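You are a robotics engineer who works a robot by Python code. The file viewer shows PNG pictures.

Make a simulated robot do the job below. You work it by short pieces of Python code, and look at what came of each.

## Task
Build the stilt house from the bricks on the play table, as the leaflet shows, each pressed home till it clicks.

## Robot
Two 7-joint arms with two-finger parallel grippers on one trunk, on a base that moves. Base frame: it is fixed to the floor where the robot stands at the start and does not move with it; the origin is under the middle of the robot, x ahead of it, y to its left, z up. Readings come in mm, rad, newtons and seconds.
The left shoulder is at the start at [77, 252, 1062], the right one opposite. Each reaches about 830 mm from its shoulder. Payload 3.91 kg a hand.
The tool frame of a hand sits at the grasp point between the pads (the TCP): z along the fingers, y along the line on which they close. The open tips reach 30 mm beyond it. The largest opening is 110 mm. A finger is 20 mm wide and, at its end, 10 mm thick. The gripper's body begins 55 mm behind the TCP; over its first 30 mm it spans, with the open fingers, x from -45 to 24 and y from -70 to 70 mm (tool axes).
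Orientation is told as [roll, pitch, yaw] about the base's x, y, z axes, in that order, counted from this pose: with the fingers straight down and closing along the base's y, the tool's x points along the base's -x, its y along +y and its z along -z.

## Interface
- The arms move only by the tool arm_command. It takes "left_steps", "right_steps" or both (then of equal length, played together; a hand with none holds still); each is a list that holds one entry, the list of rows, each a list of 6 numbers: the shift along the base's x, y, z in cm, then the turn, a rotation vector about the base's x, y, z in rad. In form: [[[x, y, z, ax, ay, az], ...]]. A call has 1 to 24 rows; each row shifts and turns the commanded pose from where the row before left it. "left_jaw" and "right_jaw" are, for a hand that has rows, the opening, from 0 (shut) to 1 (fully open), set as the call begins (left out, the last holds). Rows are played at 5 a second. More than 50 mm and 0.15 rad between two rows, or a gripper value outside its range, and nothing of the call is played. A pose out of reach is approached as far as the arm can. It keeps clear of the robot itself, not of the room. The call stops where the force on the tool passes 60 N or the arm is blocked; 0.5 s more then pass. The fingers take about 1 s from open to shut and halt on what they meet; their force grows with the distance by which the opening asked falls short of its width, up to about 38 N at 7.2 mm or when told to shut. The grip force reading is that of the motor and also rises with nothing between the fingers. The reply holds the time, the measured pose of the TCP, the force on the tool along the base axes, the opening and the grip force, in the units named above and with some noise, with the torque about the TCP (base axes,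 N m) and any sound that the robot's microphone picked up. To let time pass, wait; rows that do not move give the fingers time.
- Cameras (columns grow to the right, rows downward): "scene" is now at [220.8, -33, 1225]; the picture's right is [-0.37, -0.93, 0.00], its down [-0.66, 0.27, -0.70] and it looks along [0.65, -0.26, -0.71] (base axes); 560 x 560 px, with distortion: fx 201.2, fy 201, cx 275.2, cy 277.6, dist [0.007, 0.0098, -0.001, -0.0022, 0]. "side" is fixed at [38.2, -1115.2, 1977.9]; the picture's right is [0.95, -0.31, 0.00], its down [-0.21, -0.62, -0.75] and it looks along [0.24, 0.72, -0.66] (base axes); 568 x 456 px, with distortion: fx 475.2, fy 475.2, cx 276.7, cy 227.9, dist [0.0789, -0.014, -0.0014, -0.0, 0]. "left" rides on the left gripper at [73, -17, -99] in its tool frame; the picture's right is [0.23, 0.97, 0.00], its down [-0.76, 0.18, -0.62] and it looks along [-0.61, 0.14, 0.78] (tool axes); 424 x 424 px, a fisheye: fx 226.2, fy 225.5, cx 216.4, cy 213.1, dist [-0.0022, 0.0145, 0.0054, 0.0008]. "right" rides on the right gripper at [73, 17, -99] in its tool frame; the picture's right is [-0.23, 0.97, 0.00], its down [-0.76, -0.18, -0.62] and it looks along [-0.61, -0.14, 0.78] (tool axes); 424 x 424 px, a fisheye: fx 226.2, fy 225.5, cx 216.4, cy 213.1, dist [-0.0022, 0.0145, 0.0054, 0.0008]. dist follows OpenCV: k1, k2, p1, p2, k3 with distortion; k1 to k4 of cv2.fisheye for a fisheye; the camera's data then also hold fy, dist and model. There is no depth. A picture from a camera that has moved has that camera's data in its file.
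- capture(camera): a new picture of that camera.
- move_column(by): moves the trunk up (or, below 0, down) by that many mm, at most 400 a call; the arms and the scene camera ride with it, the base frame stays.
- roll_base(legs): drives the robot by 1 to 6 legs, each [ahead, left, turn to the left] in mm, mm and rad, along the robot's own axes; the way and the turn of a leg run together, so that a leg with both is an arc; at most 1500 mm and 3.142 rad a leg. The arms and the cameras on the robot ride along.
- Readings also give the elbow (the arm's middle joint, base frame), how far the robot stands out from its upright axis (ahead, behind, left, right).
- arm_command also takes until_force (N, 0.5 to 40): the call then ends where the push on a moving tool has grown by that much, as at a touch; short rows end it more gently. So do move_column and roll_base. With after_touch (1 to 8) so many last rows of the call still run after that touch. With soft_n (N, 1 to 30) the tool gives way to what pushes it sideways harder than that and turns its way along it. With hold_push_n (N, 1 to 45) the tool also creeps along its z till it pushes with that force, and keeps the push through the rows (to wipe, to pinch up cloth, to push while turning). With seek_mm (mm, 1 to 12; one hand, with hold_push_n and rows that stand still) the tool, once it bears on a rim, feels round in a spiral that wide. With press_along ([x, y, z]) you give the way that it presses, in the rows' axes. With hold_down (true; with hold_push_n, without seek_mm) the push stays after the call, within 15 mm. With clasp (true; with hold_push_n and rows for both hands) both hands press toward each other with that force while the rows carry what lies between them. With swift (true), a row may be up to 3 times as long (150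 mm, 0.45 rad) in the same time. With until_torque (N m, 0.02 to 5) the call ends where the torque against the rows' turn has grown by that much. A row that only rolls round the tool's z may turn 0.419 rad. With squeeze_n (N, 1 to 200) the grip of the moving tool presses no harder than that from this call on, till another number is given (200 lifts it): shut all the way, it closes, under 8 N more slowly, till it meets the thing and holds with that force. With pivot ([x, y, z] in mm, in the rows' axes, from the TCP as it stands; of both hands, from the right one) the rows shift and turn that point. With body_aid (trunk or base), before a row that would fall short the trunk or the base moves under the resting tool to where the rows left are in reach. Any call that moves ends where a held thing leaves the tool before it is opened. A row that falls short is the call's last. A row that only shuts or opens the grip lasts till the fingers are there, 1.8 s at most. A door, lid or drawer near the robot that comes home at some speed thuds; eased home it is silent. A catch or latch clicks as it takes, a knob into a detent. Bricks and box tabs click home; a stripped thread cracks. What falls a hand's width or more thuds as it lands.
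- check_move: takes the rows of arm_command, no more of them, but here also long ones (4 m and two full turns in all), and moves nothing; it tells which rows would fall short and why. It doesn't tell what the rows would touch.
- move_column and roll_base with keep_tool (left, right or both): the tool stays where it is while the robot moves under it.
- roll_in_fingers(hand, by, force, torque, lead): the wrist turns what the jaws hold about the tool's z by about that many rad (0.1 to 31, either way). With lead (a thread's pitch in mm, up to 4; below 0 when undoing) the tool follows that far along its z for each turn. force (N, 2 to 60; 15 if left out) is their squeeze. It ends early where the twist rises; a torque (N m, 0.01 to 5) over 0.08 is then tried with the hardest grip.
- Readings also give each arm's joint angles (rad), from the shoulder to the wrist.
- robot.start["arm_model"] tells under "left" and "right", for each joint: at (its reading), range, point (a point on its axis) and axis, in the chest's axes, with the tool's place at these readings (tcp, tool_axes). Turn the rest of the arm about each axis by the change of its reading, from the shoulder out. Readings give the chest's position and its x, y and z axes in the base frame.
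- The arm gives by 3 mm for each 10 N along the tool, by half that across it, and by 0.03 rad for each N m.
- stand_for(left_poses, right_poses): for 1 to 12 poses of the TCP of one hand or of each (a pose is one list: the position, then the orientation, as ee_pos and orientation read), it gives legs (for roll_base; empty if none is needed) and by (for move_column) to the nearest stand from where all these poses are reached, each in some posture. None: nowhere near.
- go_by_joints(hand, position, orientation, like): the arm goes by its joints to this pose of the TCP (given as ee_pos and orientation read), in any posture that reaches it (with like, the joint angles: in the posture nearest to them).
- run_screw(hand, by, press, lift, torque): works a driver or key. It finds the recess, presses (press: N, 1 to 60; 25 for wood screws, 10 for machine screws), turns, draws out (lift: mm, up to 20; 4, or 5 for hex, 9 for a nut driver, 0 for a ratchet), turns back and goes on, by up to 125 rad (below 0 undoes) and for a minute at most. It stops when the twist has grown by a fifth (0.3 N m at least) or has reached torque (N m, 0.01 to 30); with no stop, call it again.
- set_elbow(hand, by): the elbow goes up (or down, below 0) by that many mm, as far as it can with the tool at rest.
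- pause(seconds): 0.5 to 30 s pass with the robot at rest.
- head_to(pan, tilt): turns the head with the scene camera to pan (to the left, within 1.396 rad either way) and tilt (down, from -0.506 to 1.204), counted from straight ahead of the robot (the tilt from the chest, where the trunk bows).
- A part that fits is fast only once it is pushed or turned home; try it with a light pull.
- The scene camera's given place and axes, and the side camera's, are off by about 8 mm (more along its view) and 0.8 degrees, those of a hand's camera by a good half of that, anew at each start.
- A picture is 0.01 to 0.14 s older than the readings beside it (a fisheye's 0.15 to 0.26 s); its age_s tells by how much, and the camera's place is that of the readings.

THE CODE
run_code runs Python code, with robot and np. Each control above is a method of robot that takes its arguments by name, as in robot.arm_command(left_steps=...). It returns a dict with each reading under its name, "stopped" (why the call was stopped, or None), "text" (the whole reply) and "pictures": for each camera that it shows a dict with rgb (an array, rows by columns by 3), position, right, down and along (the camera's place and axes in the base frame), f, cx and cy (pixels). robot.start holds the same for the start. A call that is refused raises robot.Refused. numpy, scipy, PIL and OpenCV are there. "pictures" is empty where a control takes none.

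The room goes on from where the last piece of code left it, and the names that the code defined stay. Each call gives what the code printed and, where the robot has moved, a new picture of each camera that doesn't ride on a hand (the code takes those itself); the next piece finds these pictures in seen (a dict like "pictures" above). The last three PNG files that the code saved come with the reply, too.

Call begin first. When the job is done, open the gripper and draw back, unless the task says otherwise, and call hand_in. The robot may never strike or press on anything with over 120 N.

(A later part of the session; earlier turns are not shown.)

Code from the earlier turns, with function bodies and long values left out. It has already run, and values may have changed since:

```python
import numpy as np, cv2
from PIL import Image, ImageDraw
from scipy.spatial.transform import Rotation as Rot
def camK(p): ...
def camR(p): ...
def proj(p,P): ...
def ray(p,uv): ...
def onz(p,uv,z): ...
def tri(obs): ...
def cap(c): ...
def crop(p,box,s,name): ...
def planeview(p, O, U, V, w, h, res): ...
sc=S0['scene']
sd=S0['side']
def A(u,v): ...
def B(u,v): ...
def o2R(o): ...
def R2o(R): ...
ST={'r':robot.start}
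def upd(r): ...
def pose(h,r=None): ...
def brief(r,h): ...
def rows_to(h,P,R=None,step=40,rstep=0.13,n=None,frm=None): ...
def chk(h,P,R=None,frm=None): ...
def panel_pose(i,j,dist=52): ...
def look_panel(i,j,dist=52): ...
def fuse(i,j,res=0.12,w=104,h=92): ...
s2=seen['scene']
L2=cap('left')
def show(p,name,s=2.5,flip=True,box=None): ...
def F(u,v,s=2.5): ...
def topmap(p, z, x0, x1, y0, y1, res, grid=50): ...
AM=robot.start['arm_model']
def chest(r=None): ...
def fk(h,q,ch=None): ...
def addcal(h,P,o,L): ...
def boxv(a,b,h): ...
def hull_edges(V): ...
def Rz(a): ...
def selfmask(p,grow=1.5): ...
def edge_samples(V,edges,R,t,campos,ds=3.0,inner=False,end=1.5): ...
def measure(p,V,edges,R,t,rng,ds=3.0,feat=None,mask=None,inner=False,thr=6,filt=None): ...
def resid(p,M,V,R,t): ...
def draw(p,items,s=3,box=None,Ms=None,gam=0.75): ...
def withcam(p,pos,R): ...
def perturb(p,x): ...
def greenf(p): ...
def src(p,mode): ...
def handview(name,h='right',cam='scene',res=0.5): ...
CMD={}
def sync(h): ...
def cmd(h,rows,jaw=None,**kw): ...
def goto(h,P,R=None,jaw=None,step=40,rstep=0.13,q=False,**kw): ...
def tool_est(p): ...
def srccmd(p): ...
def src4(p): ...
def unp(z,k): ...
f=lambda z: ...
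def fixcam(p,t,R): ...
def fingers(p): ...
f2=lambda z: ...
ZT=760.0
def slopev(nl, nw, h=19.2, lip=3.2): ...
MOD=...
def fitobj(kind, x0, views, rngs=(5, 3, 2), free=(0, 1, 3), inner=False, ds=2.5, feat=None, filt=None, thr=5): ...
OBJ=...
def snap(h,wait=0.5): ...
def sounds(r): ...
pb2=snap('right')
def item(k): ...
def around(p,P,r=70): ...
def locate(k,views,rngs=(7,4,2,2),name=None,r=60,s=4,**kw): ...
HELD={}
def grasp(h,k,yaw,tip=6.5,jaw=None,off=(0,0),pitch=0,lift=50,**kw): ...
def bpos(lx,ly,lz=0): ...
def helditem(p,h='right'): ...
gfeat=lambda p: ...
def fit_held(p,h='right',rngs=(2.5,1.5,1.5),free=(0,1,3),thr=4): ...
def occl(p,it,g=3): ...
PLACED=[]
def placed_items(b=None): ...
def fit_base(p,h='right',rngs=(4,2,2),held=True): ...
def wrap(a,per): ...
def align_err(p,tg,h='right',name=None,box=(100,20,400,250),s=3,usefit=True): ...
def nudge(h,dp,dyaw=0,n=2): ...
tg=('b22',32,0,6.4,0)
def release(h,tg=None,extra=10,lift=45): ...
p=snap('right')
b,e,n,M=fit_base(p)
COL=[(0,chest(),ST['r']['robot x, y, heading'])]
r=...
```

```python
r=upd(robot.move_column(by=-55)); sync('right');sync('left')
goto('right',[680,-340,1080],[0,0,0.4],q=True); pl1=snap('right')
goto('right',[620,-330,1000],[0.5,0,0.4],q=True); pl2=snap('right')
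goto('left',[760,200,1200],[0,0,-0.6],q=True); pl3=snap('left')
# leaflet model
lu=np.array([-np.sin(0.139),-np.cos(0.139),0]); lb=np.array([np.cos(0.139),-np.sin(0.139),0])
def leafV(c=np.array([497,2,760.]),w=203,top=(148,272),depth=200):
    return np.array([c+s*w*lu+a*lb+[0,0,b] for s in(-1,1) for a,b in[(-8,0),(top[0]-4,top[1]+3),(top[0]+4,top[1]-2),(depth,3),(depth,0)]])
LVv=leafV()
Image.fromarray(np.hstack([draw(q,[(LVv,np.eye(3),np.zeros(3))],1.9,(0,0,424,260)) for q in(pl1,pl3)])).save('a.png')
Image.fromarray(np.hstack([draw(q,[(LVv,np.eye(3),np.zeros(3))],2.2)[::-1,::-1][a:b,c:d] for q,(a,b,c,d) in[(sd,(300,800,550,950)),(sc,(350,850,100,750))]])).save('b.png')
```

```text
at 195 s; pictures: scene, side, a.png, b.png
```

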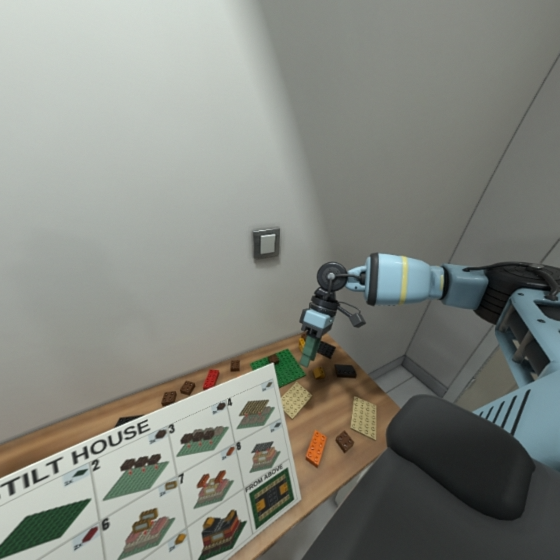

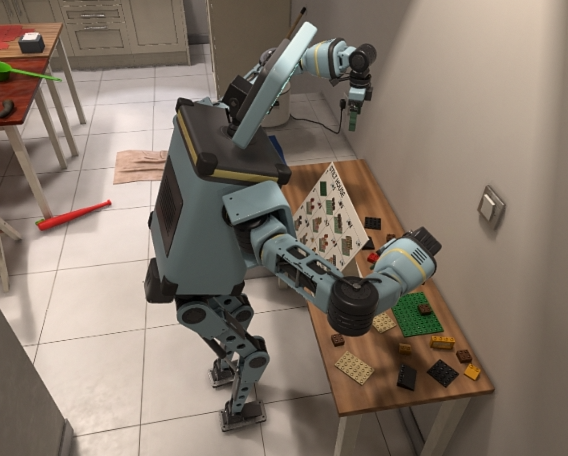

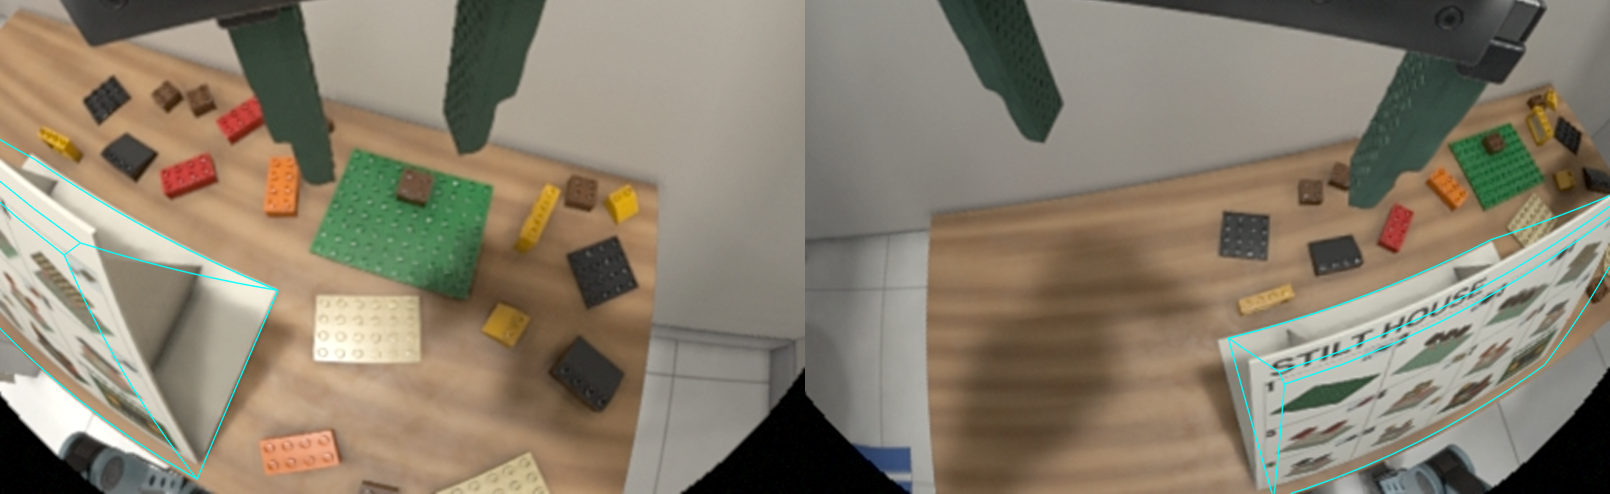

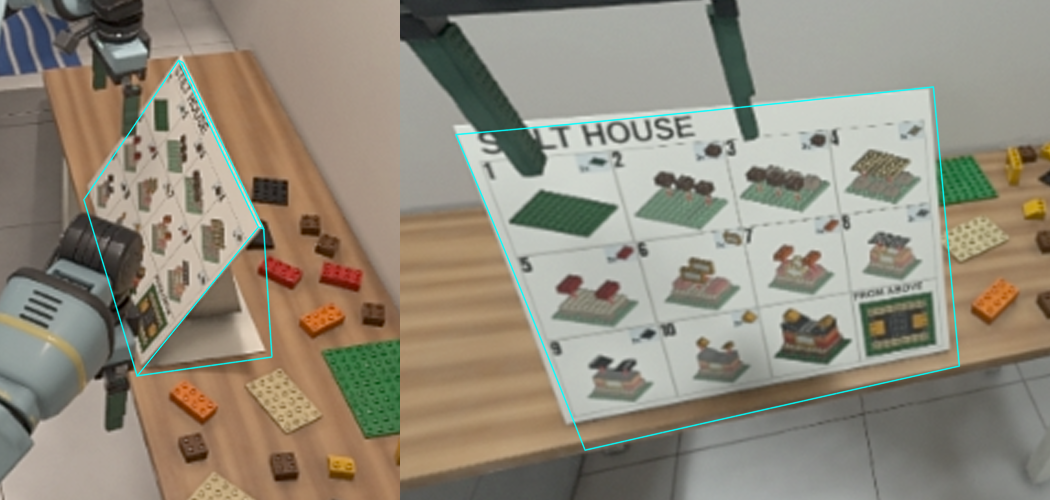

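```python
print('TL',tri([(L2,F(203,965)),(pl3,(189.3,70)),(sd,A(249,47))]))
print('TR',tri([(pl1,(373.5,140)),(sd,A(396,355)),(s2,(343.5,258.5))]))
print('TR2',proj(pl2,[625,-222,1035]))
for k,kind,x in[('br5','b22',[864,-58,0.75]),('br6','b22',[863,-6,-0.35]),('red1','b24',[850,-128,-0.65]),('red2','b24',[763,-90,-0.95]),('bs2','s34',[770,6,-0.22]),('bp2','p44',[843,102,-0.52]),('win2','win',[752,120,1.48])]:
    OBJ[k]=[kind,np.array([x[0],x[1],ZT,x[2]])]
    locate(k,[pl1],rngs=(6,4,2,2))
Image.fromarray(draw(pl1,[item(k) for k in OBJ],5,(230,130,424,250))).save('a.png')
show(pl2,'b.png',1.6)
```

```text
TL (array([ 687.59724443,  196.45084907, 1026.41615978]), [6.478737856974508, 2.833452898874835, 9.037788982084367])
TR (array([ 624.14324462, -216.66707513, 1027.41368475]), [5.868773346127907, 5.73963494546537, 1.8418951333364861])
TR2 [[359.89481777 220.78016274]]
br5 [866.33 -57.77 760.     0.77] moved [2.33 0.23 0.   0.02] err 0.2 59
br6 [863.23  -3.69 760.    -0.5 ] moved [ 0.23  2.31  0.   -0.15] err 0.25 59
red1 [ 851.68 -129.61  760.     -0.67] moved [ 1.68 -1.61  0.   -0.02] err 0.16 33
red2 [762.37 -89.92 760.    -0.94] moved [-0.63  0.08  0.    0.01] err 0.27 85
bs2 [770.27   8.25 760.    -0.25] moved [ 0.27  2.25  0.   -0.03] err 0.22 92
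bp2 [843.97 104.65 760.    -0.49] moved [0.97 2.65 0.   0.03] err 0.3 100
win2 [752.98 120.82 760.     1.38] moved [ 0.98  0.82  0.   -0.1 ] err 0.37 89
at 195 s; pictures: a.png, b.png
```

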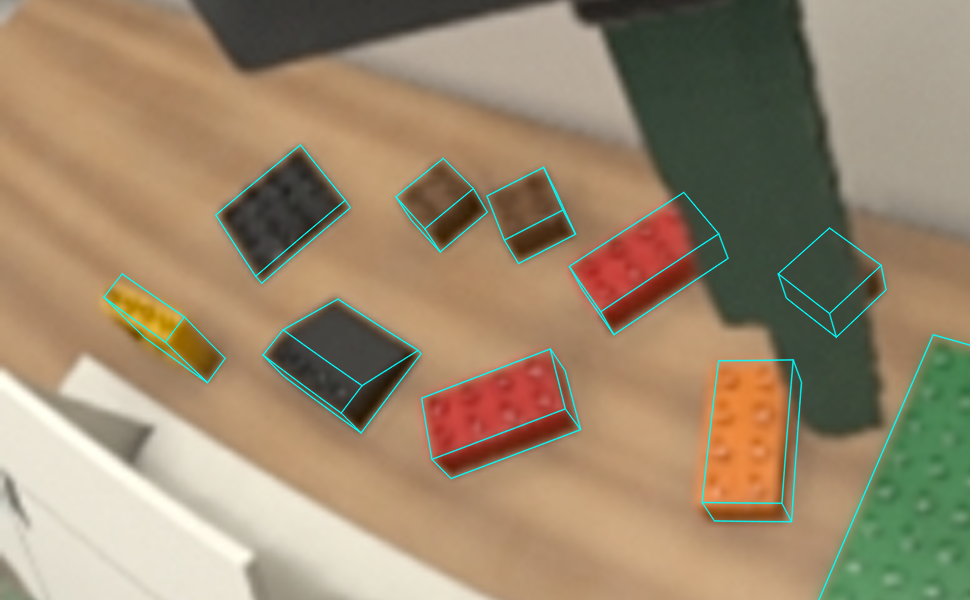

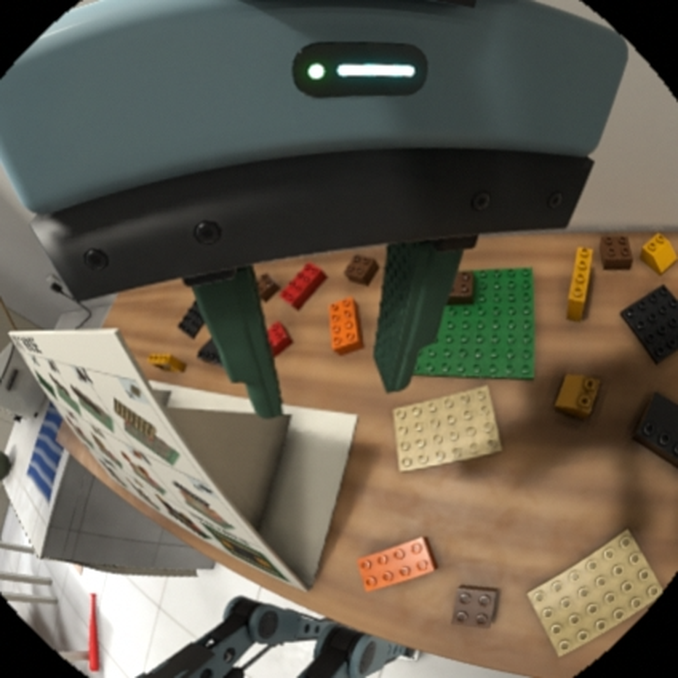

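```python
TR,e=tri([(pl1,(373.5,140)),(pl2,(352.9,217.9))]); print(TR,e)
TL,e=tri([(L2,F(203,965)),(pl3,(189.3,70)),(pl2,(416,216))]); print(TL,e)
BR=onz(pl2,(423.5-305/1.6,423.5-588/1.6),763)[0]; print(BR)
from scipy.spatial import cKDTree
TRc=np.array([632,-226,1032.]); TLc=np.array([688,192,1032.]); BRc=np.array([468,-203,762.]); BLc=np.array([524,213,762.])
a,b=np.meshgrid(np.linspace(0,1,85),np.linspace(0,1,65)); a=a.reshape(-1,1); b=b.reshape(-1,1)
board=(TRc*(1-a)+TLc*a)*(1-b)+(BRc*(1-a)+BLc*a)*b
LP=[board]
for fa in(0.2,0.8):
    top=(TRc*(1-fa)+TLc*fa)*0.75+(BRc*(1-fa)+BLc*fa)*0.25; bot=(BRc*(1-fa)+BLc*fa); back=bot+lb*190
    for s in np.linspace(0,1,25): LP.append(np.linspace(top,bot*(1-s)+back*s,45))
LP=np.concatenate(LP); LT=cKDTree(LP)
WN=np.array([np.cos(0.145),-np.sin(0.145),0]); WD=np.array([883,-354.8,0])@WN
SW=cKDTree(np.array([[866+(y+366)*0.145,y,z] for y in np.linspace(-410,-320,10) for z in np.linspace(1135,1260,12)]))
def handpts(w):
    P=[]
    for s in(-1,1):
        for x in(-10,10):
            for y,z in[(w/2,30),(w/2+10,30),(w/2+16,8),(w/2+16,-20),(w/2+17,-55),(w/2+17,-75)]: P.append([x,s*y,z])
        for x in(-24,24):
            for y in(60,40,20,0):
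                for z in(-55,-80,-108): P.append([x,s*y,z])
        for y in(30,0):
            for z in(-55,-80,-108): P.append([-45,s*y,z])
    for a in np.linspace(0,6.28,12,endpoint=False):
        for z in(-115,-140): P.append([38*np.cos(a),38*np.sin(a),z])
    for x in(60,102):
        for y in(-3,37):
            for z in(-90,-135): P.append([x,y,z])
    return np.array(P,float)
def armspheres(h,q,ch):
    t,R,pts,axs=fk(h,q,ch); S=[]
    for s in np.linspace(0,1,8): S.append(np.r_[pts[1]*(1-s)+pts[3]*s,65,0])
    S.append(np.r_[pts[3],78,1])
    d=pts[4]-pts[5]; L=np.linalg.norm(d); d/=L
    for l,rr in[(40,42),(70,55),(95,68),(120,68),(150,62),(190,50),(230,52),(270,55)]: S.append(np.r_[pts[5]+d*l,rr,2])
    S.append(np.r_[pts[5],52,3])
    return np.array(S),t,R
def clear(h,q,ch=None,w=None,detail=False):
    ch=ch or chest(); w=ST['r'][h+'_gripper_width'] if w is None else w
    S,t,R=armspheres(h,q,ch); hp=handpts(w)
    if h=='left': hp=hp*[1,-1,1]
    H=hp@R.T+t; S=np.r_[S,np.c_[H,np.zeros(len(H)),np.full(len(H),4)]]
    dl=LT.query(S[:,:3])[0]-S[:,3]; dw=np.minimum(WD-S[:,:3]@WN,SW.query(S[:,:3])[0])-S[:,3]
    nm=['upper','elbow','fore','wrist','hand']
    if detail: return 'leaf %.0f(%s) wall %.0f(%s)'%(dl.min(),nm[int(S[dl.argmin(),4])],dw.min(),nm[int(S[dw.argmin(),4])])
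    return dl.min(),dw.min()
def nowclear(h='right'): return clear(h,ST['r'][h+'_joint angles'],detail=True)
def chest_at(x,y,hd,col):
    cs=[0,60,120,175]; dx=np.interp(col,cs,[59.4,48.4,30.5,-6]); z=np.interp(col,cs,[1076,1134,1195.5,1254]); pt=np.interp(col,cs,[.559,.486,.369,.169])
    return np.array([x,y,0])+Rz(hd)@[dx,0,z],Rz(hd)@Rot.from_euler('y',pt).as_matrix()
def ik(h,P,R,ch,q0,iters=40):
    q=np.array(q0,float); lo,hi=np.array(AM[h]['range']).T
    for i in range(iters):
        t,Rt,pts,axs=fk(h,q,ch); e=np.r_[P-t,200*Rot.from_matrix(R@Rt.T).as_rotvec()]
        if np.linalg.norm(e)<0.3: break
        J=np.r_[np.cross(axs,t-pts).T,200*axs.T]
        dq=J.T@np.linalg.solve(J@J.T+100*np.eye(6),e); dq*=min(1,0.4/abs(dq).max())
        q=np.clip(q+dq,lo+0.01,hi-0.01)
    return q,np.linalg.norm(e)
def swivels(h,P,R,ch,q0,n=14,st=0.12):
    q,e=ik(h,P,R,ch,q0,80)
    if e>1: return []
    out=[q]
    for sg in(1,-1):
        qq=q.copy(); prev=None
        for i in range(n):
            t,Rt,pts,axs=fk(h,qq,ch); J=np.r_[np.cross(axs,t-pts).T,200*axs.T]; nv=np.linalg.svd(J)[2][-1]
            nv*=sg*np.sign(nv[2]) if prev is None else np.sign(nv@prev); prev=nv
            qq,e=ik(h,P,R,ch,qq+st*nv,10)
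            if e>1: break
            out=out+[qq] if sg>0 else [qq]+out
    return out
print(nowclear(),nowclear('left'))
qn=np.array(ST['r']['right_joint angles']); print(qn)
def gpose(k,yaw,pitch=0,tip=6.5):
    x=OBJ[k][1]; R=o2R([0,pitch,yaw]); return np.array([x[0],x[1],x[2]+tip])-R[:,2]*30,R
def best(k,yaw,pitch,stand,w=50,tip=6.5):
    P,R=gpose(k,yaw,pitch,tip); ch=chest_at(*stand); res=[]
    for q in swivels('right',P,R,ch,[-0.3,2.3,0.5,1.6,-1.1,1.0,-2.45-yaw],n=8,st=0.2):
        res.append((min(clear('right',q,ch,w)[0],clear('right',q,ch,w)[1]+15),q))
    if not res: return None
    c,q=max(res,key=lambda a:a[0]); return round(c),clear('right',q,ch,w,True),fk('right',q,ch)[2][3].round(),q.round(2)
import time; t0=time.time()
for stand in[(320,0,0.3,120),(350,100,0.3,120),(320,-100,0.5,120),(350,0,0.5,120),(380,200,0,120)]:
    print(stand)
    for k,yaw,pitch in[('br6',-0.5,-0.15),('bp2',-0.49,0),('bs2',-0.25,0),('bs2',-0.25,0.3),('win2',-1.76,0.4),('red2',-0.94,0)]:
        print('  ',k,pitch,best(k,yaw,pitch,stand))
print(time.time()-t0)
```

```text
[ 627.55854566 -220.89483225 1027.61767478] [1.0792911132167569, 1.0792911132169087]
[ 690.97045044  193.93375837 1022.59356877] [1.1203289065887982, 1.2576900167385798, 0.41032321158961943]
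[ 480.74631549 -191.52754613  763.        ]
leaf 66(hand) wall 151(wrist) leaf 141(hand) wall 146(hand)
[-1.025  1.862  1.267  1.908 -1.066  1.349 -3.018]
(320, 0, 0.3, 120)
   br6 -0.15 None
   bp2 0 None
   bs2 0 None
   bs2 0.3 None
   win2 0.4 None
   red2 0 (47, 'leaf 62(fore) wall 32(elbow)', array([ 761., -323., 1189.]), array([-1.12,  2.48,  0.79,  1.98, -1.84,  0.88, -0.51]))
(350, 100, 0.3, 120)
   br6 -0.15 (39, 'leaf 90(upper) wall 24(fore)', array([ 792., -219., 1185.]), array([-1.14,  2.49,  0.83,  1.83, -1.89,  0.95, -1.02]))
   bp2 0 None
   bs2 0 (45, 'leaf 45(hand) wall 30(elbow)', array([ 796., -203., 1211.]), array([-1.04,  2.56,  0.66,  2.05, -1.88,  0.78, -1.06]))
   bs2 0.3 (39, 'leaf 81(hand) wall 24(fore)', array([ 791., -222., 1195.]), array([-1.1 ,  2.49,  0.72,  1.84, -1.3 ,  0.78, -1.68]))
   win2 0.4 None
   red2 0 (58, 'leaf 58(fore) wall 46(elbow)', array([ 749., -312., 1200.]), array([-1.03,  2.2 ,  0.6 ,  2.16, -2.01,  0.84, -0.57]))
(320, -100, 0.5, 120)
   br6 -0.15 None
   bp2 0 None
   bs2 0 None
   bs2 0.3 None
   win2 0.4 None
   red2 0 (-6, 'leaf 68(wrist) wall -21(elbow)', array([ 818., -306., 1200.]), array([-1.08,  2.56,  0.73,  1.98, -1.83,  0.83, -0.25]))
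(350, 0, 0.5, 120)
   br6 -0.15 (-7, 'leaf 97(upper) wall -22(elbow)', array([ 848., -206., 1202.]), array([-1.08,  2.56,  0.72,  1.85, -1.85,  0.9 , -0.78]))
   bp2 0 None
   bs2 0 (-7, 'leaf 45(hand) wall -22(elbow)', array([ 848., -206., 1195.]), array([-1.1 ,  2.56,  0.74,  2.04, -1.9 ,  0.85, -0.85]))
   bs2 0.3 (-6, 'leaf 81(hand) wall -21(elbow)', array([ 847., -209., 1211.]), array([-1.04,  2.56,  0.63,  1.88, -1.25,  0.63, -1.47]))
   win2 0.4 None
   red2 0 (-4, 'leaf 68(wrist) wall -19(elbow)', array([ 841., -235., 1247.]), array([-0.88,  2.51,  0.33,  2.23, -2.14,  0.61,  0.02]))
(380, 200, 0, 120)
   br6 -0.15 None
   bp2 0 None
   bs2 0 (42, 'leaf 42(fore) wall 92(fore)', array([ 719., -218., 1190.]), array([-1.12,  2.56,  0.79,  1.98, -1.85,  0.87, -1.42]))
   bs2 0.3 None
   win2 0.4 None
   red2 0 (46, 'leaf 46(fore) wall 92(fore)', array([ 705., -228., 1257.]), array([-0.86,  2.56,  0.33,  2.02, -1.79,  0.52, -0.83]))
2.2359256744384766
at 195 s; pictures: none, as the robot has not moved
```

```python
from scipy.optimize import minimize
TN=lb; TD=np.array([400,-553,0])@TN+5  # table front edge
def bodyclear(stand):
    cp,cR=chest_at(*stand)
    B=np.array([[150,y,z] for y in(-190,-95,0,95,190) for z in np.linspace(-430,110,10)])@cR.T+cp
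    K=np.array([[150,y,0] for y in(-170,170)])@Rz(stand[2]).T+[stand[0],stand[1],0]
    d1=LT.query(B)[0].min(); low=B[B[:,2]<800]
    d2=min((TD-low@TN).min() if len(low) else 999,(TD-K@TN).min()+40)
    return min(d1,d2)
def optimise(h,k,yaw,stand0,q0,w=50,pr=(-0.5,0.5),fixstand=False,tip=6.5):
    lo,hi=np.array(AM[h]['range']).T
    def un(z): return z[:7],(z[7]*300,z[8]*300,z[9],z[10]*300),z[11]
    def eq(z):
        q,s,pt=un(z); P,R=gpose(k,yaw,pt,tip); t,Rt=fk(h,q,chest_at(*s))[:2]; return np.r_[(P-t)/100,Rot.from_matrix(R@Rt.T).as_rotvec()]
    def ineq(z):
        q,s,pt=un(z); a,b=clear(h,q,chest_at(*s),w); return np.array([a,b+15,bodyclear(s)+20])/100-z[12]
    sb=[(200/300,420/300),(-2,1.2),(-0.6,0.6),(0,175/300)]
    z0=np.r_[q0,stand0[0]/300,stand0[1]/300,stand0[2],stand0[3]/300,np.mean(pr),0]
    if fixstand: sb=[(v-1e-6,v+1e-6) for v in z0[7:11]]
    bd=[(a+0.08,b-0.08) for a,b in zip(lo,hi)]+sb+[pr,(-2,2)]; bd[3]=(0.5,2.4)
    s=minimize(lambda z:-z[12]+0.05*z[11]**2,z0,method='SLSQP',bounds=bd,constraints=[dict(type='eq',fun=eq),dict(type='ineq',fun=ineq)],options=dict(maxiter=60,eps=1e-3))
    q,st,pt=un(s.x)
    return 'ok' if abs(eq(s.x)).max()<0.02 else 'NO',np.round(st,2),round(pt,2),clear(h,q,chest_at(*st),w,True),round(bodyclear(st)),q.round(2)
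t0=time.time()
for k,yaw in[('br4',-0.5),('red1',-0.67),('br5',-0.8),('br6',-0.5),('bp2',-0.49),('bs2',-0.25),('win2',-1.76),('red2',-0.94)]:
    print(k,'R',*optimise('right',k,yaw,(350,100,0.2,120),[-1.0,2.4,0.8,1.9,-1.8,0.9,-1.5-yaw]))
    print(k,'L',*optimise('left',k,yaw,(350,0,-0.3,120),[-1.0,2.4,-0.8,1.9,1.8,0.9,1.5-yaw if yaw>-1.2 else 2.8]))
print(time.time()-t0)
```

```text
br4 R ok [315.24  53.     0.09  91.88] -0.37 leaf 61(fore) wall 24(hand) 28 [-0.95  2.43  0.68  1.85 -2.11  0.9  -1.14]
br4 L ok [ 203.   -507.03   -0.46   82.43] -0.37 leaf 50(fore) wall 24(hand) 50 [-0.52  2.31 -0.26  1.68  0.94  0.11  1.31]
red1 R ok [295.06  84.16   0.2   93.31] -0.36 leaf 62(fore) wall 38(hand) 39 [-0.96  2.47  0.68  1.83 -2.01  0.98 -0.9 ]
red1 L ok [ 224.92 -381.47   -0.57  125.34] -0.36 leaf 55(fore) wall 38(hand) 35 [-0.7   2.24 -0.28  1.72  1.7   0.18  0.42]
br5 R ok [281.75 125.51   0.32  89.87] -0.39 leaf 70(fore) wall 31(hand) 46 [-0.95  2.42  0.69  1.8  -1.97  1.06 -0.77]
br5 L ok [ 244.18 -397.06   -0.44  122.5 ] -0.39 leaf 49(fore) wall 31(hand) 28 [-0.77  2.22 -0.23  1.51  0.86  0.33  1.02]
br6 R ok [263.49  67.52   0.49  78.57] -0.37 leaf 66(fore) wall 49(hand) 45 [-0.91  2.39  0.71  1.87 -2.    1.06 -0.86]
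br6 L ok [ 231.53 -268.19   -0.6   120.  ] -0.34 leaf 61(fore) wall 46(hand) 41 [-0.79  2.49 -0.5   1.75  1.86  0.45  0.67]
bp2 R ok [265.33 195.26   0.59 144.71] -0.11 leaf 77(fore) wall 62(hand) 57 [-1.07  2.37  0.42  1.71 -1.69  0.61 -1.1 ]
bp2 L ok [ 229.27 -224.08   -0.6   105.76] -0.03 leaf 70(hand) wall 55(hand) 50 [-0.75  2.49 -0.6   1.61  0.86  0.44  1.63]
bs2 R ok [209.12  77.     0.56 110.29] 0.25 leaf 73(fore) wall 59(wrist) 97 [-0.98  2.28  0.6   1.6  -1.07  0.82 -1.97]
bs2 L ok [ 221.61 -235.69   -0.6   119.97] 0.24 leaf 76(fore) wall 61(wrist) 56 [-0.76  2.49 -0.3   1.7  -0.15  0.44  2.92]
win2 R ok [320.42 217.74   0.57  92.21] -0.47 leaf 23(hand) wall 20(elbow) 6 [-1.05  2.38  0.77  2.07 -1.65  1.31  0.46]
win2 L NO [ 420.   -600.     -0.4    38.38] 0.5 leaf -48(wrist) wall 215(upper) -170 [ 1.8   2.49 -2.49  1.91  2.78  0.23  2.92]
red2 R ok [240.45 -31.65   0.48 116.36] 0.22 leaf 73(fore) wall 60(fore) 55 [-1.01  2.32  0.63  1.77 -1.33  0.63 -1.04]
red2 L ok [ 201.17 -392.37   -0.6   120.7 ] 0.31 leaf 74(hand) wall 59(wrist) 54 [-0.78  2.48 -0.34  1.67 -0.5   0.42  2.55]
143.33144521713257
at 195 s; pictures: none, as the robot has not moved
```

```python
def predict(h,P,R,n=8,w=None):
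    t0,R0=CMD[h]; q=np.array(ST['r'][h+'_joint angles']); ch=chest(); rv=Rot.from_matrix(R@R0.T).as_rotvec(); m=[999,999]; emax=0
    for s in np.linspace(0,1,n+1)[1:]:
        q,e=ik(h,t0+(np.array(P)-t0)*s,Rot.from_rotvec(rv*s).as_matrix()@R0,ch,q,15); m=np.minimum(m,clear(h,q,ch,w)); emax=max(emax,e)
    return m,emax,q
def go(h,P,R=None,jaw=None,minl=25,minw=8,q=True,**kw):
    R=CMD[h][1] if R is None else (o2R(R) if np.ndim(R)==1 else R); P=np.array(P,float)
    w=max(ST['r'][h+'_gripper_width'],0 if jaw is None else jaw*110)
    m,e,qq=predict(h,P,R,w=w)
    if m[0]<minl or m[1]<minw: raise RuntimeError('clearance %s at %s %s'%(m.round(),P,clear(h,qq,w=w,detail=True)))
    rows=rows_to(h,P,R,n=max(4,int(np.linalg.norm(P-CMD[h][0])/60)),frm=CMD[h]); c=robot.check_move(**{h+'_steps':[rows]})['text']
    if 'every row' not in c: raise RuntimeError(c)
    r=goto(h,P,R,jaw=jaw,q=q,**kw)
    if r['stopped']: raise RuntimeError(r['stopped'])
    a=clear(h,r[h+'_joint angles'])
    if not q or a[0]<40 or a[1]<15: print('   ',nowclear(h),r[h+'_joint angles'],r[h+'_elbow'])
    return r
def look_pick(h,k,yaw,jaw,pitch=0,name='a.png',z1=62,z2=30,top=0,**kw):
    # yaw is relative to the part's yaw
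    P,R=gpose(k,OBJ[k][1][3]+yaw,pitch)
    go(h,P+[0,0,z1+top],R,jaw=jaw); p1=snap(h); locate(k,[p1],**kw)
    P,R=gpose(k,OBJ[k][1][3]+yaw,pitch)
    go(h,P+[0,0,z2+top],R); p2=snap(h); return locate(k,[p1,p2],rngs=(3,2,2),name=name,**kw)
go('left',[600,330,1200],[0,0,-0.3])
go('right',[600,-400,950],[0,0,-0.6]); go('right',[520,-380,900],[0,0,-1.63],jaw=0.5,q=False)
look_pick('right','br2',-np.pi/2,0.5,s=3);
```

```text
right t 200.6 pos [520.5, -379.7, 900.2] ori [0.002, 0.0, -1.63] F [-0.1, 0.3, 0.3] M [0.0, 0.0, -0.01] w 55.3 0.0 stop None
    leaf 70(hand) wall 293(wrist) [-0.878, 1.613, 0.838, 2.365, -1.857, 1.283, -0.642] [308.5, -589.3, 1185.3]
br2 [ 491.35 -357.85  760.     -0.06] moved [ 0.59 -1.18  0.    0.  ] err 0.16 53
br2 [ 491.09 -358.19  760.     -0.06] moved [-0.25 -0.34  0.   -0.01] err 0.24 101
at 203 s; pictures: scene, side, a.png
```

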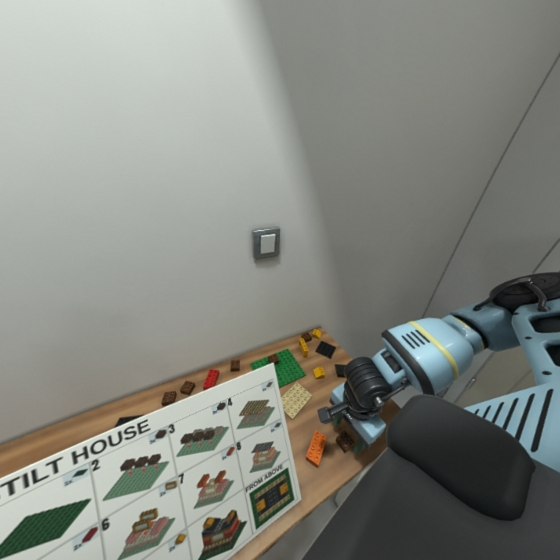

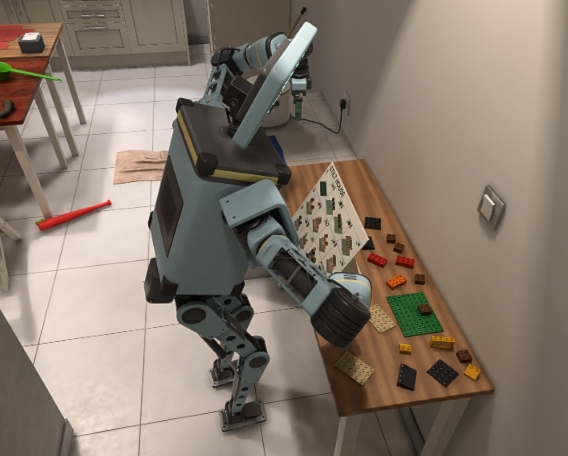

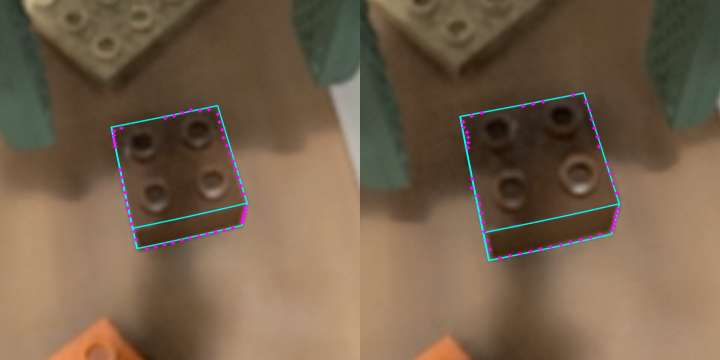

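```python
def tool_for(h,tg,dz,hyaw):
    # TCP pose that puts the held part dz above its seat; hyaw: hand yaw relative to base yaw
    b=OBJ['base'][1]; R=o2R([0,0,b[3]+hyaw]); T=bpos(tg[1],tg[2],tg[3]+dz); return T-R@HELD[h]['t'],R
def hover(h,tg,hyaw=-np.pi/2,safe=45,name='a.png',final=6.5,tol=0.45,box=(100,20,400,250),usefit=True):
    P,R=tool_for(h,tg,safe,hyaw); t=CMD[h][0]
    if t[2]<P[2]: go(h,[t[0],t[1],P[2]])
    go(h,P,R); p=snap(h); e,dy=align_err(p,tg,h,usefit=usefit)
    P,R=tool_for(h,tg,13,hyaw); go(h,P,R,step=12)
    p=snap(h); e,dy=align_err(p,tg,h,usefit=usefit)
    assert np.hypot(*e[:2])<5 and abs(dy)<0.08
    nudge(h,[e[0],e[1],e[2]+final],dy)
    for i in range(3):
        p=snap(h); e,dy=align_err(p,tg,h,name=name,s=2.5,box=box,usefit=usefit)
        if (np.hypot(*e[:2])<tol and abs(dy)<0.006) or i==2: break
        assert np.hypot(*e[:2])<3
        nudge(h,[e[0],e[1],0],dy)
    return p
def heard(r): return [l for l in r['text'].split('\n') if l.startswith('heard') or 'went since' in l]
def press(h,tg,F=25,seek=2.5,name='b.png',box=(100,20,400,250)):
    r=cmd(h,[[0]*6]*4,hold_push_n=F,seek_mm=seek); brief(r,h); print(heard(r),r.get(h+'_mean force'))
    p=snap(h); e,dy=align_err(p,tg,h,name=name,s=2.5,box=box)
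    return any('click' in l for l in heard(r)),e
grasp('right','br2',OBJ['br2'][1][3]-np.pi/2,jaw=0.45)
tg=('b22',32,-48,6.4,0)
hover('right',tg); print(nowclear())
```

```text
right t 207.7 pos [489.7, -358.7, 794.4] ori [0.001, -0.002, -1.636] F [-0.1, 0.5, -0.4] M [-0.03, 0.01, -0.05] w 30.7 38.3 stop None
in hand [-0.29 -0.09 36.15]
right t 209.0 pos [490.3, -360.2, 846.0] ori [-0.001, 0.0, -1.636] F [-0.6, 1.3, -0.1] M [0.02, -0.01, -0.05] w 30.7 38.6 stop None
base [ 766.3   -337.535  758.863   -0.145] 0.12 156 held corr [0.897 0.45  0.002] 68 -> err [ -1.59  -1.93 -45.36] -0.0113
base [ 766.344 -337.137  759.578   -0.143] 0.08 140 held corr [1.041 0.581 0.005] 66 -> err [ -1.06   0.6  -13.26] -0.0055
base [ 766.633 -337.015  759.378   -0.142] 0.06 139 held corr [1.037 0.556 0.003] 70 -> err [-0.08  0.07 -7.05] 0.0054
leaf 140(fore) wall 26(hand)
at 215 s; pictures: scene, side, a.png
```

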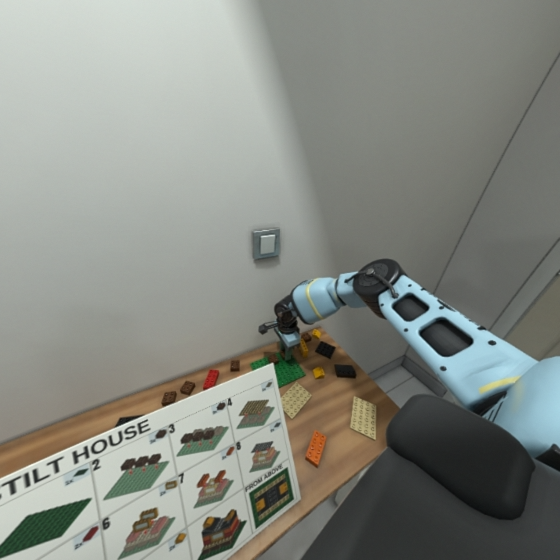

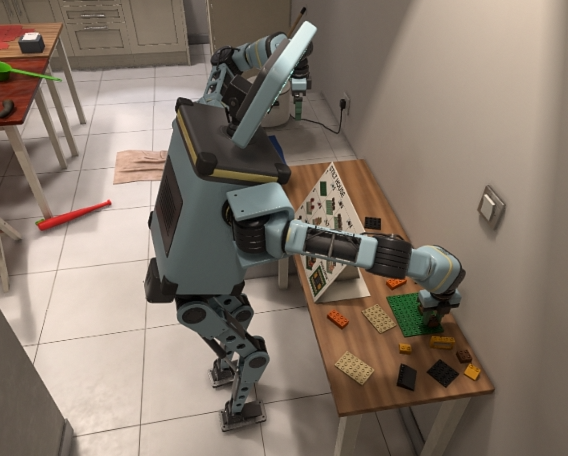

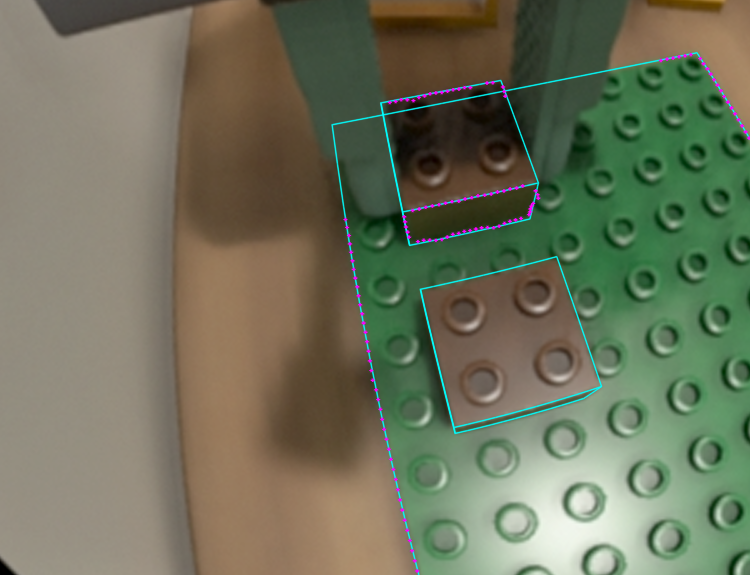

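```python
ok,e=press('right',tg,name=None)
if ok and abs(e[2])<1.3: release('right',tg)
```

```text
right t 228.7 pos [790.9, -390.7, 802.5] ori [0.001, 0.001, -1.72] F [0.4, -0.1, 1.8] M [0.01, 0.05, -0.01] w 30.7 38.4 stop stopped in row 4 (right hand): it sank and bears again, or is held from two sides; the commanded pose is now the measured one
['the right tool went since the first touch: [1.3, -1.6, -3.0]', 'heard: click'] [-0.36, -0.17, 7.79]
base [ 766.951 -339.115  759.402   -0.15 ] 0.07 130 held corr [1.079 0.212 0.   ] 71 -> err [-0.63 -0.44 -0.77] -0.0023
right t 232.0 pos [790.3, -390.9, 846.8] ori [0.003, 0.001, -1.72] F [-0.2, -0.4, 0.0] M [-0.01, 0.01, 0.03] w 40.4 0.0 stop None
at 232 s; pictures: scene, side
```

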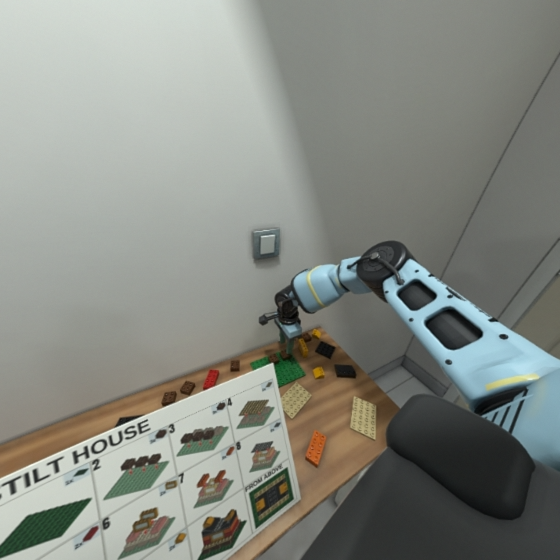

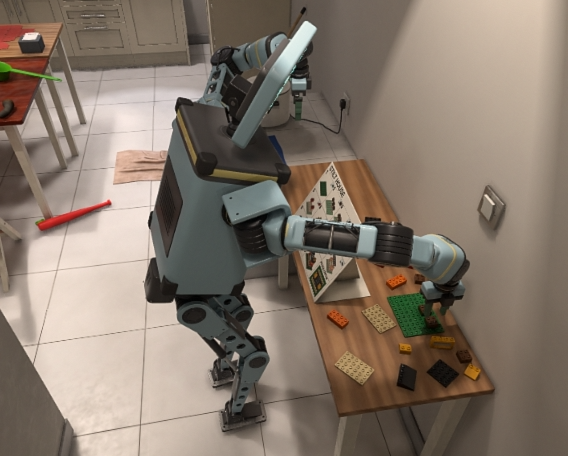

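```python
go('right',[770,-420,890],[0,0,-1.2]); p=snap('right'); show(p,'b.png',5,box=(150,110,290,220))
go('right',[778,-468,890],[0,0,-0.42],jaw=0.4)
look_pick('right','win1',0,0.4,top=15,s=3); print(nowclear())
```

```text
win1 [ 777.02 -467.91  760.     -0.41] moved [-1.15  0.21  0.    0.01] err 0.28 89
win1 [ 777.66 -468.03  760.     -0.4 ] moved [ 0.63 -0.12  0.    0.  ] err 0.34 173
leaf 188(hand) wall 37(wrist)
at 237 s; pictures: scene, side, b.png, a.png
```

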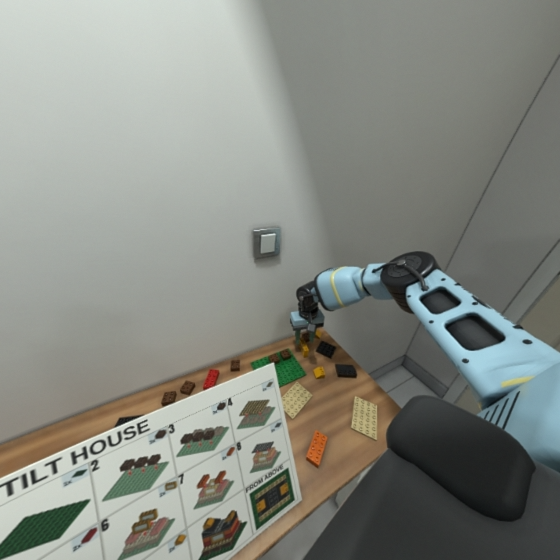

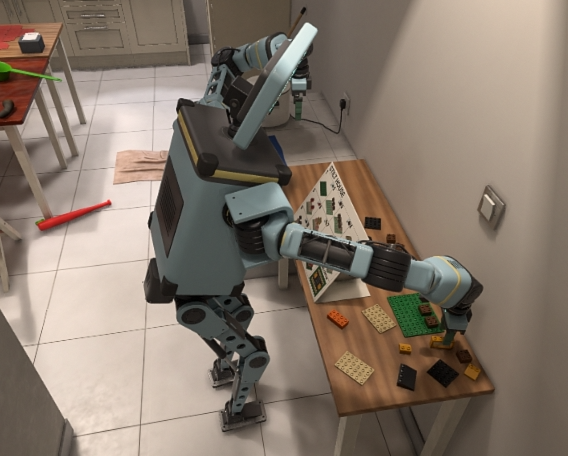

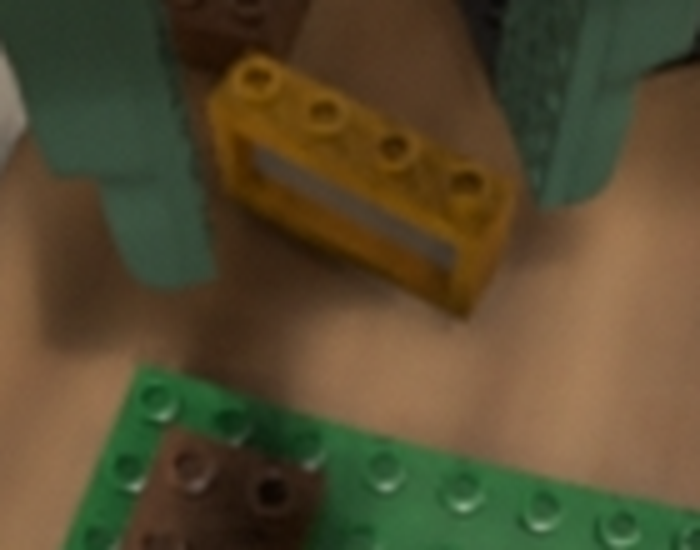

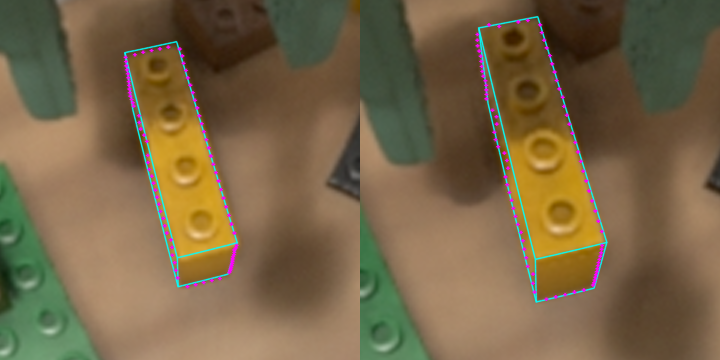

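```python
YOFF={'right':0.85}
def grasp(h,k,yaw,tip=6.5,jaw=None,off=(0,0),pitch=0,lift=50,**kw):
    # yaw relative to the part's yaw
    x=OBJ[k][1]; R=o2R([0,pitch,x[3]+yaw]); P=np.array([x[0]+off[0],x[1]+off[1],x[2]+tip])-R[:,2]*30-R[:,1]*YOFF[h]
    go(h,P+[0,0,max(24,min(45,CMD[h][0][2]-P[2]))],R,jaw=jaw)
    r=go(h,P,R,step=4,until_force=6)
    pp=snap(h)
    r=cmd(h,[[0]*6],jaw=0,**kw); r=cmd(h,[[0]*6]*3); brief(r,h)
    t,R=pp['tp'],pp['tR']
    HELD[h]=dict(k=k,t=R.T@(x[:3]-t),R=o2R([0,pitch,yaw]).T); print('in hand',HELD[h]['t'].round(2)); HELD[h]['t'][1]=YOFF[h]
    if lift: r=cmd(h,[[0,0,0.5,0,0,0]]*2+[[0,0,(lift-10)/20,0,0,0]]*2); brief(r,h)
    return r
def putdown(h,xy,oyaw,above=50,extra=12,lift=50):
    H=HELD[h]; R=Rz(oyaw)@H['R'].T; P=np.array([xy[0],xy[1],ZT])-R@H['t']
    go(h,P+[0,0,above],R); go(h,P+[0,0,5],R,step=15)
    r=cmd(h,[[0,0,-0.1,0,0,0]]*10,until_force=2.5); print('set down at dz %.1f'%(pose(h)[0][2]-P[2]),bool(r['stopped']))
    OBJ[H['k']][1]=np.array([xy[0],xy[1],ZT,oyaw])
    release(h,extra=extra,lift=lift)
grasp('right','win1',0,tip=3,jaw=0.33,lift=12)
putdown('right',(748,-458),-0.14,above=10,lift=60)
P,R=gpose('br3',-0.12,-0.3); go('right',P+[-10,0,70],R,jaw=0.38,q=False); p=snap('right')
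locate('br3',[p]); locate('ys2',[p]); locate('win1',[p]); locate('bp1',[p])
Image.fromarray(draw(p,[item(k) for k in('br3','ys2','win1','bp1')],3.5,(90,20,350,240))).save('a.png')
```

```text
right t 243.0 pos [777.9, -468.6, 790.9] ori [0.002, 0.002, -0.404] F [0.2, -0.2, -0.3] M [0.02, -0.01, -0.04] w 14.9 37.8 stop None
in hand [ 0.27  0.94 31.57]
right t 244.2 pos [777.7, -468.3, 804.2] ori [0.002, 0.002, -0.407] F [-0.4, -1.1, 0.1] M [-0.01, 0.01, 0.01] w 14.9 37.7 stop None
set down at dz 0.6 True
right t 250.6 pos [748.6, -459.0, 851.9] ori [0.003, -0.003, -0.138] F [-0.9, -0.4, 0.3] M [0.03, 0.01, 0.02] w 26.7 0.1 stop None
right t 251.7 pos [799.7, -523.0, 864.5] ori [-0.002, -0.298, -0.122] F [0.7, 0.2, -0.1] M [0.02, -0.01, -0.04] w 41.6 0.1 stop None
    leaf 235(fore) wall 32(hand) [-0.96, 2.271, 0.534, 1.197, -1.087, 0.602, -2.925] [493.8, -496.6, 1227.3]
br3 [ 817.23 -522.06  760.     -0.14] moved [-0.79 -0.07  0.   -0.02] err 0.28 56
ys2 [ 808.73 -572.27  760.      2.09] moved [0.6  1.29 0.   0.04] err 0.25 40
win1 [ 746.68 -458.74  760.     -0.13] moved [-1.32 -0.74  0.    0.01] err 0.26 65
bp1 [ 731.78 -547.53  760.      0.4 ] moved [-0.5   0.48  0.    0.01] err 0.34 99
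at 252 s; pictures: scene, side, a.png
```

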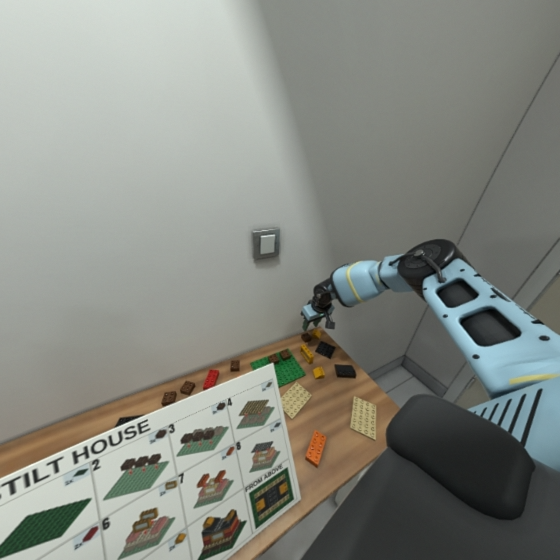

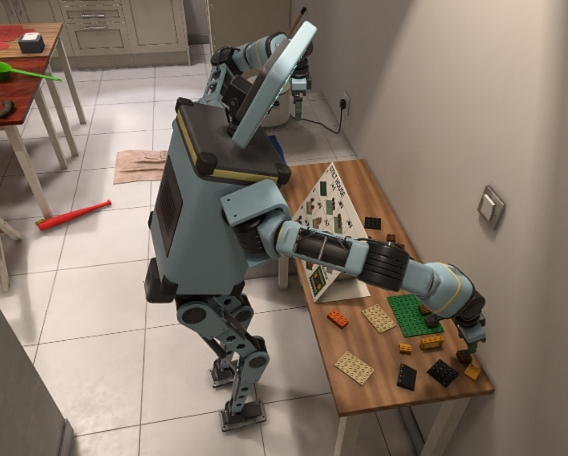

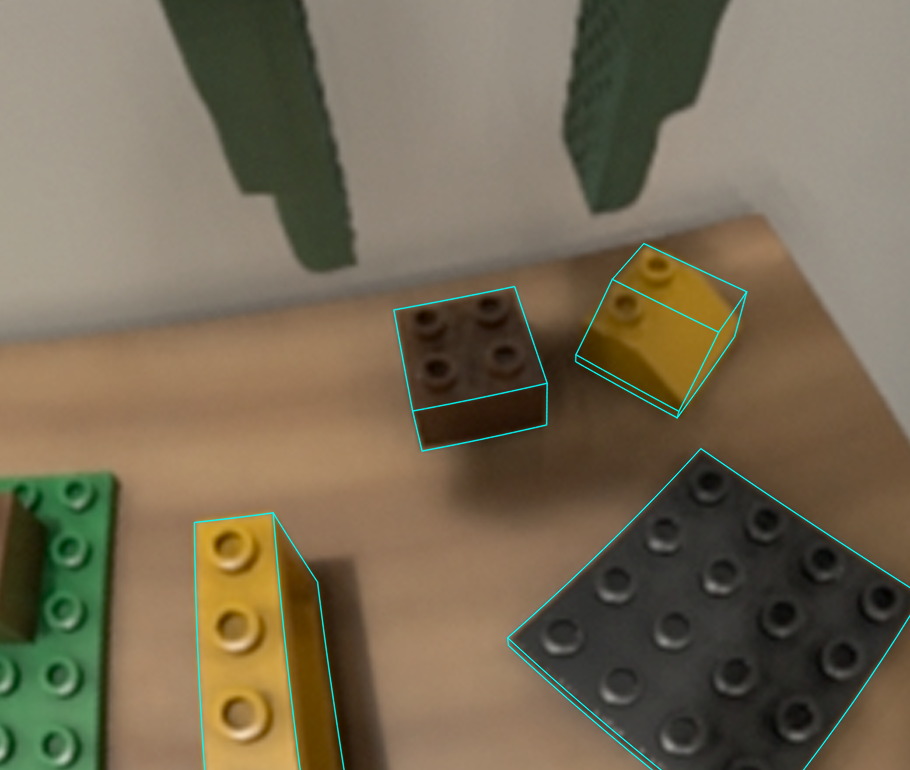

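```python
OBJ['ys2'][1][3]=2.09+np.pi/2-2*np.pi; locate('ys2',[p])
P,R=gpose('br3',-0.14,-0.3,9); go('right',P+[-4,1,28],R,jaw=0.345); p2=snap('right'); locate('br3',[p,p2],rngs=(3,2))
grasp('right','br3',0,tip=9,pitch=-0.3,off=(-4,1.8),jaw=0.345,lift=60)
putdown('right',(595,-420),-0.14,above=60)
go('right',[595,-420,870],[0,0,-1.0],jaw=0.5)
look_pick('right','br3',-np.pi/2,0.5,s=3);
```

```text
ys2 [ 808.26 -572.88  760.     -2.65] moved [-0.46 -0.61  0.   -0.03] err 0.33 46
br3 [ 817.85 -522.14  760.     -0.14] moved [ 0.62 -0.08  0.    0.  ] err 0.31 96
right t 257.6 pos [805.1, -518.5, 797.5] ori [0.0, -0.3, -0.14] F [-0.2, 0.2, 0.1] M [-0.02, -0.01, 0.01] w 30.3 38.1 stop None
in hand [-0.86 -0.74 40.42]
right t 258.9 pos [806.0, -519.8, 857.4] ori [0.0, -0.3, -0.14] F [0.2, 0.1, -0.3] M [0.0, 0.03, -0.02] w 30.3 37.8 stop None
set down at dz -0.9 True
right t 266.6 pos [581.4, -418.2, 847.6] ori [0.0, -0.302, -0.14] F [-0.8, -0.5, -0.1] M [-0.01, 0.01, -0.01] w 42.4 0.1 stop None
br3 [ 596.79 -421.26  760.     -0.13] moved [ 1.79 -1.26  0.    0.01] err 0.13 38
br3 [ 596.84 -421.52  760.     -0.13] moved [ 0.05 -0.26  0.   -0.  ] err 0.2 71
at 272 s; pictures: scene, side, a.png
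```

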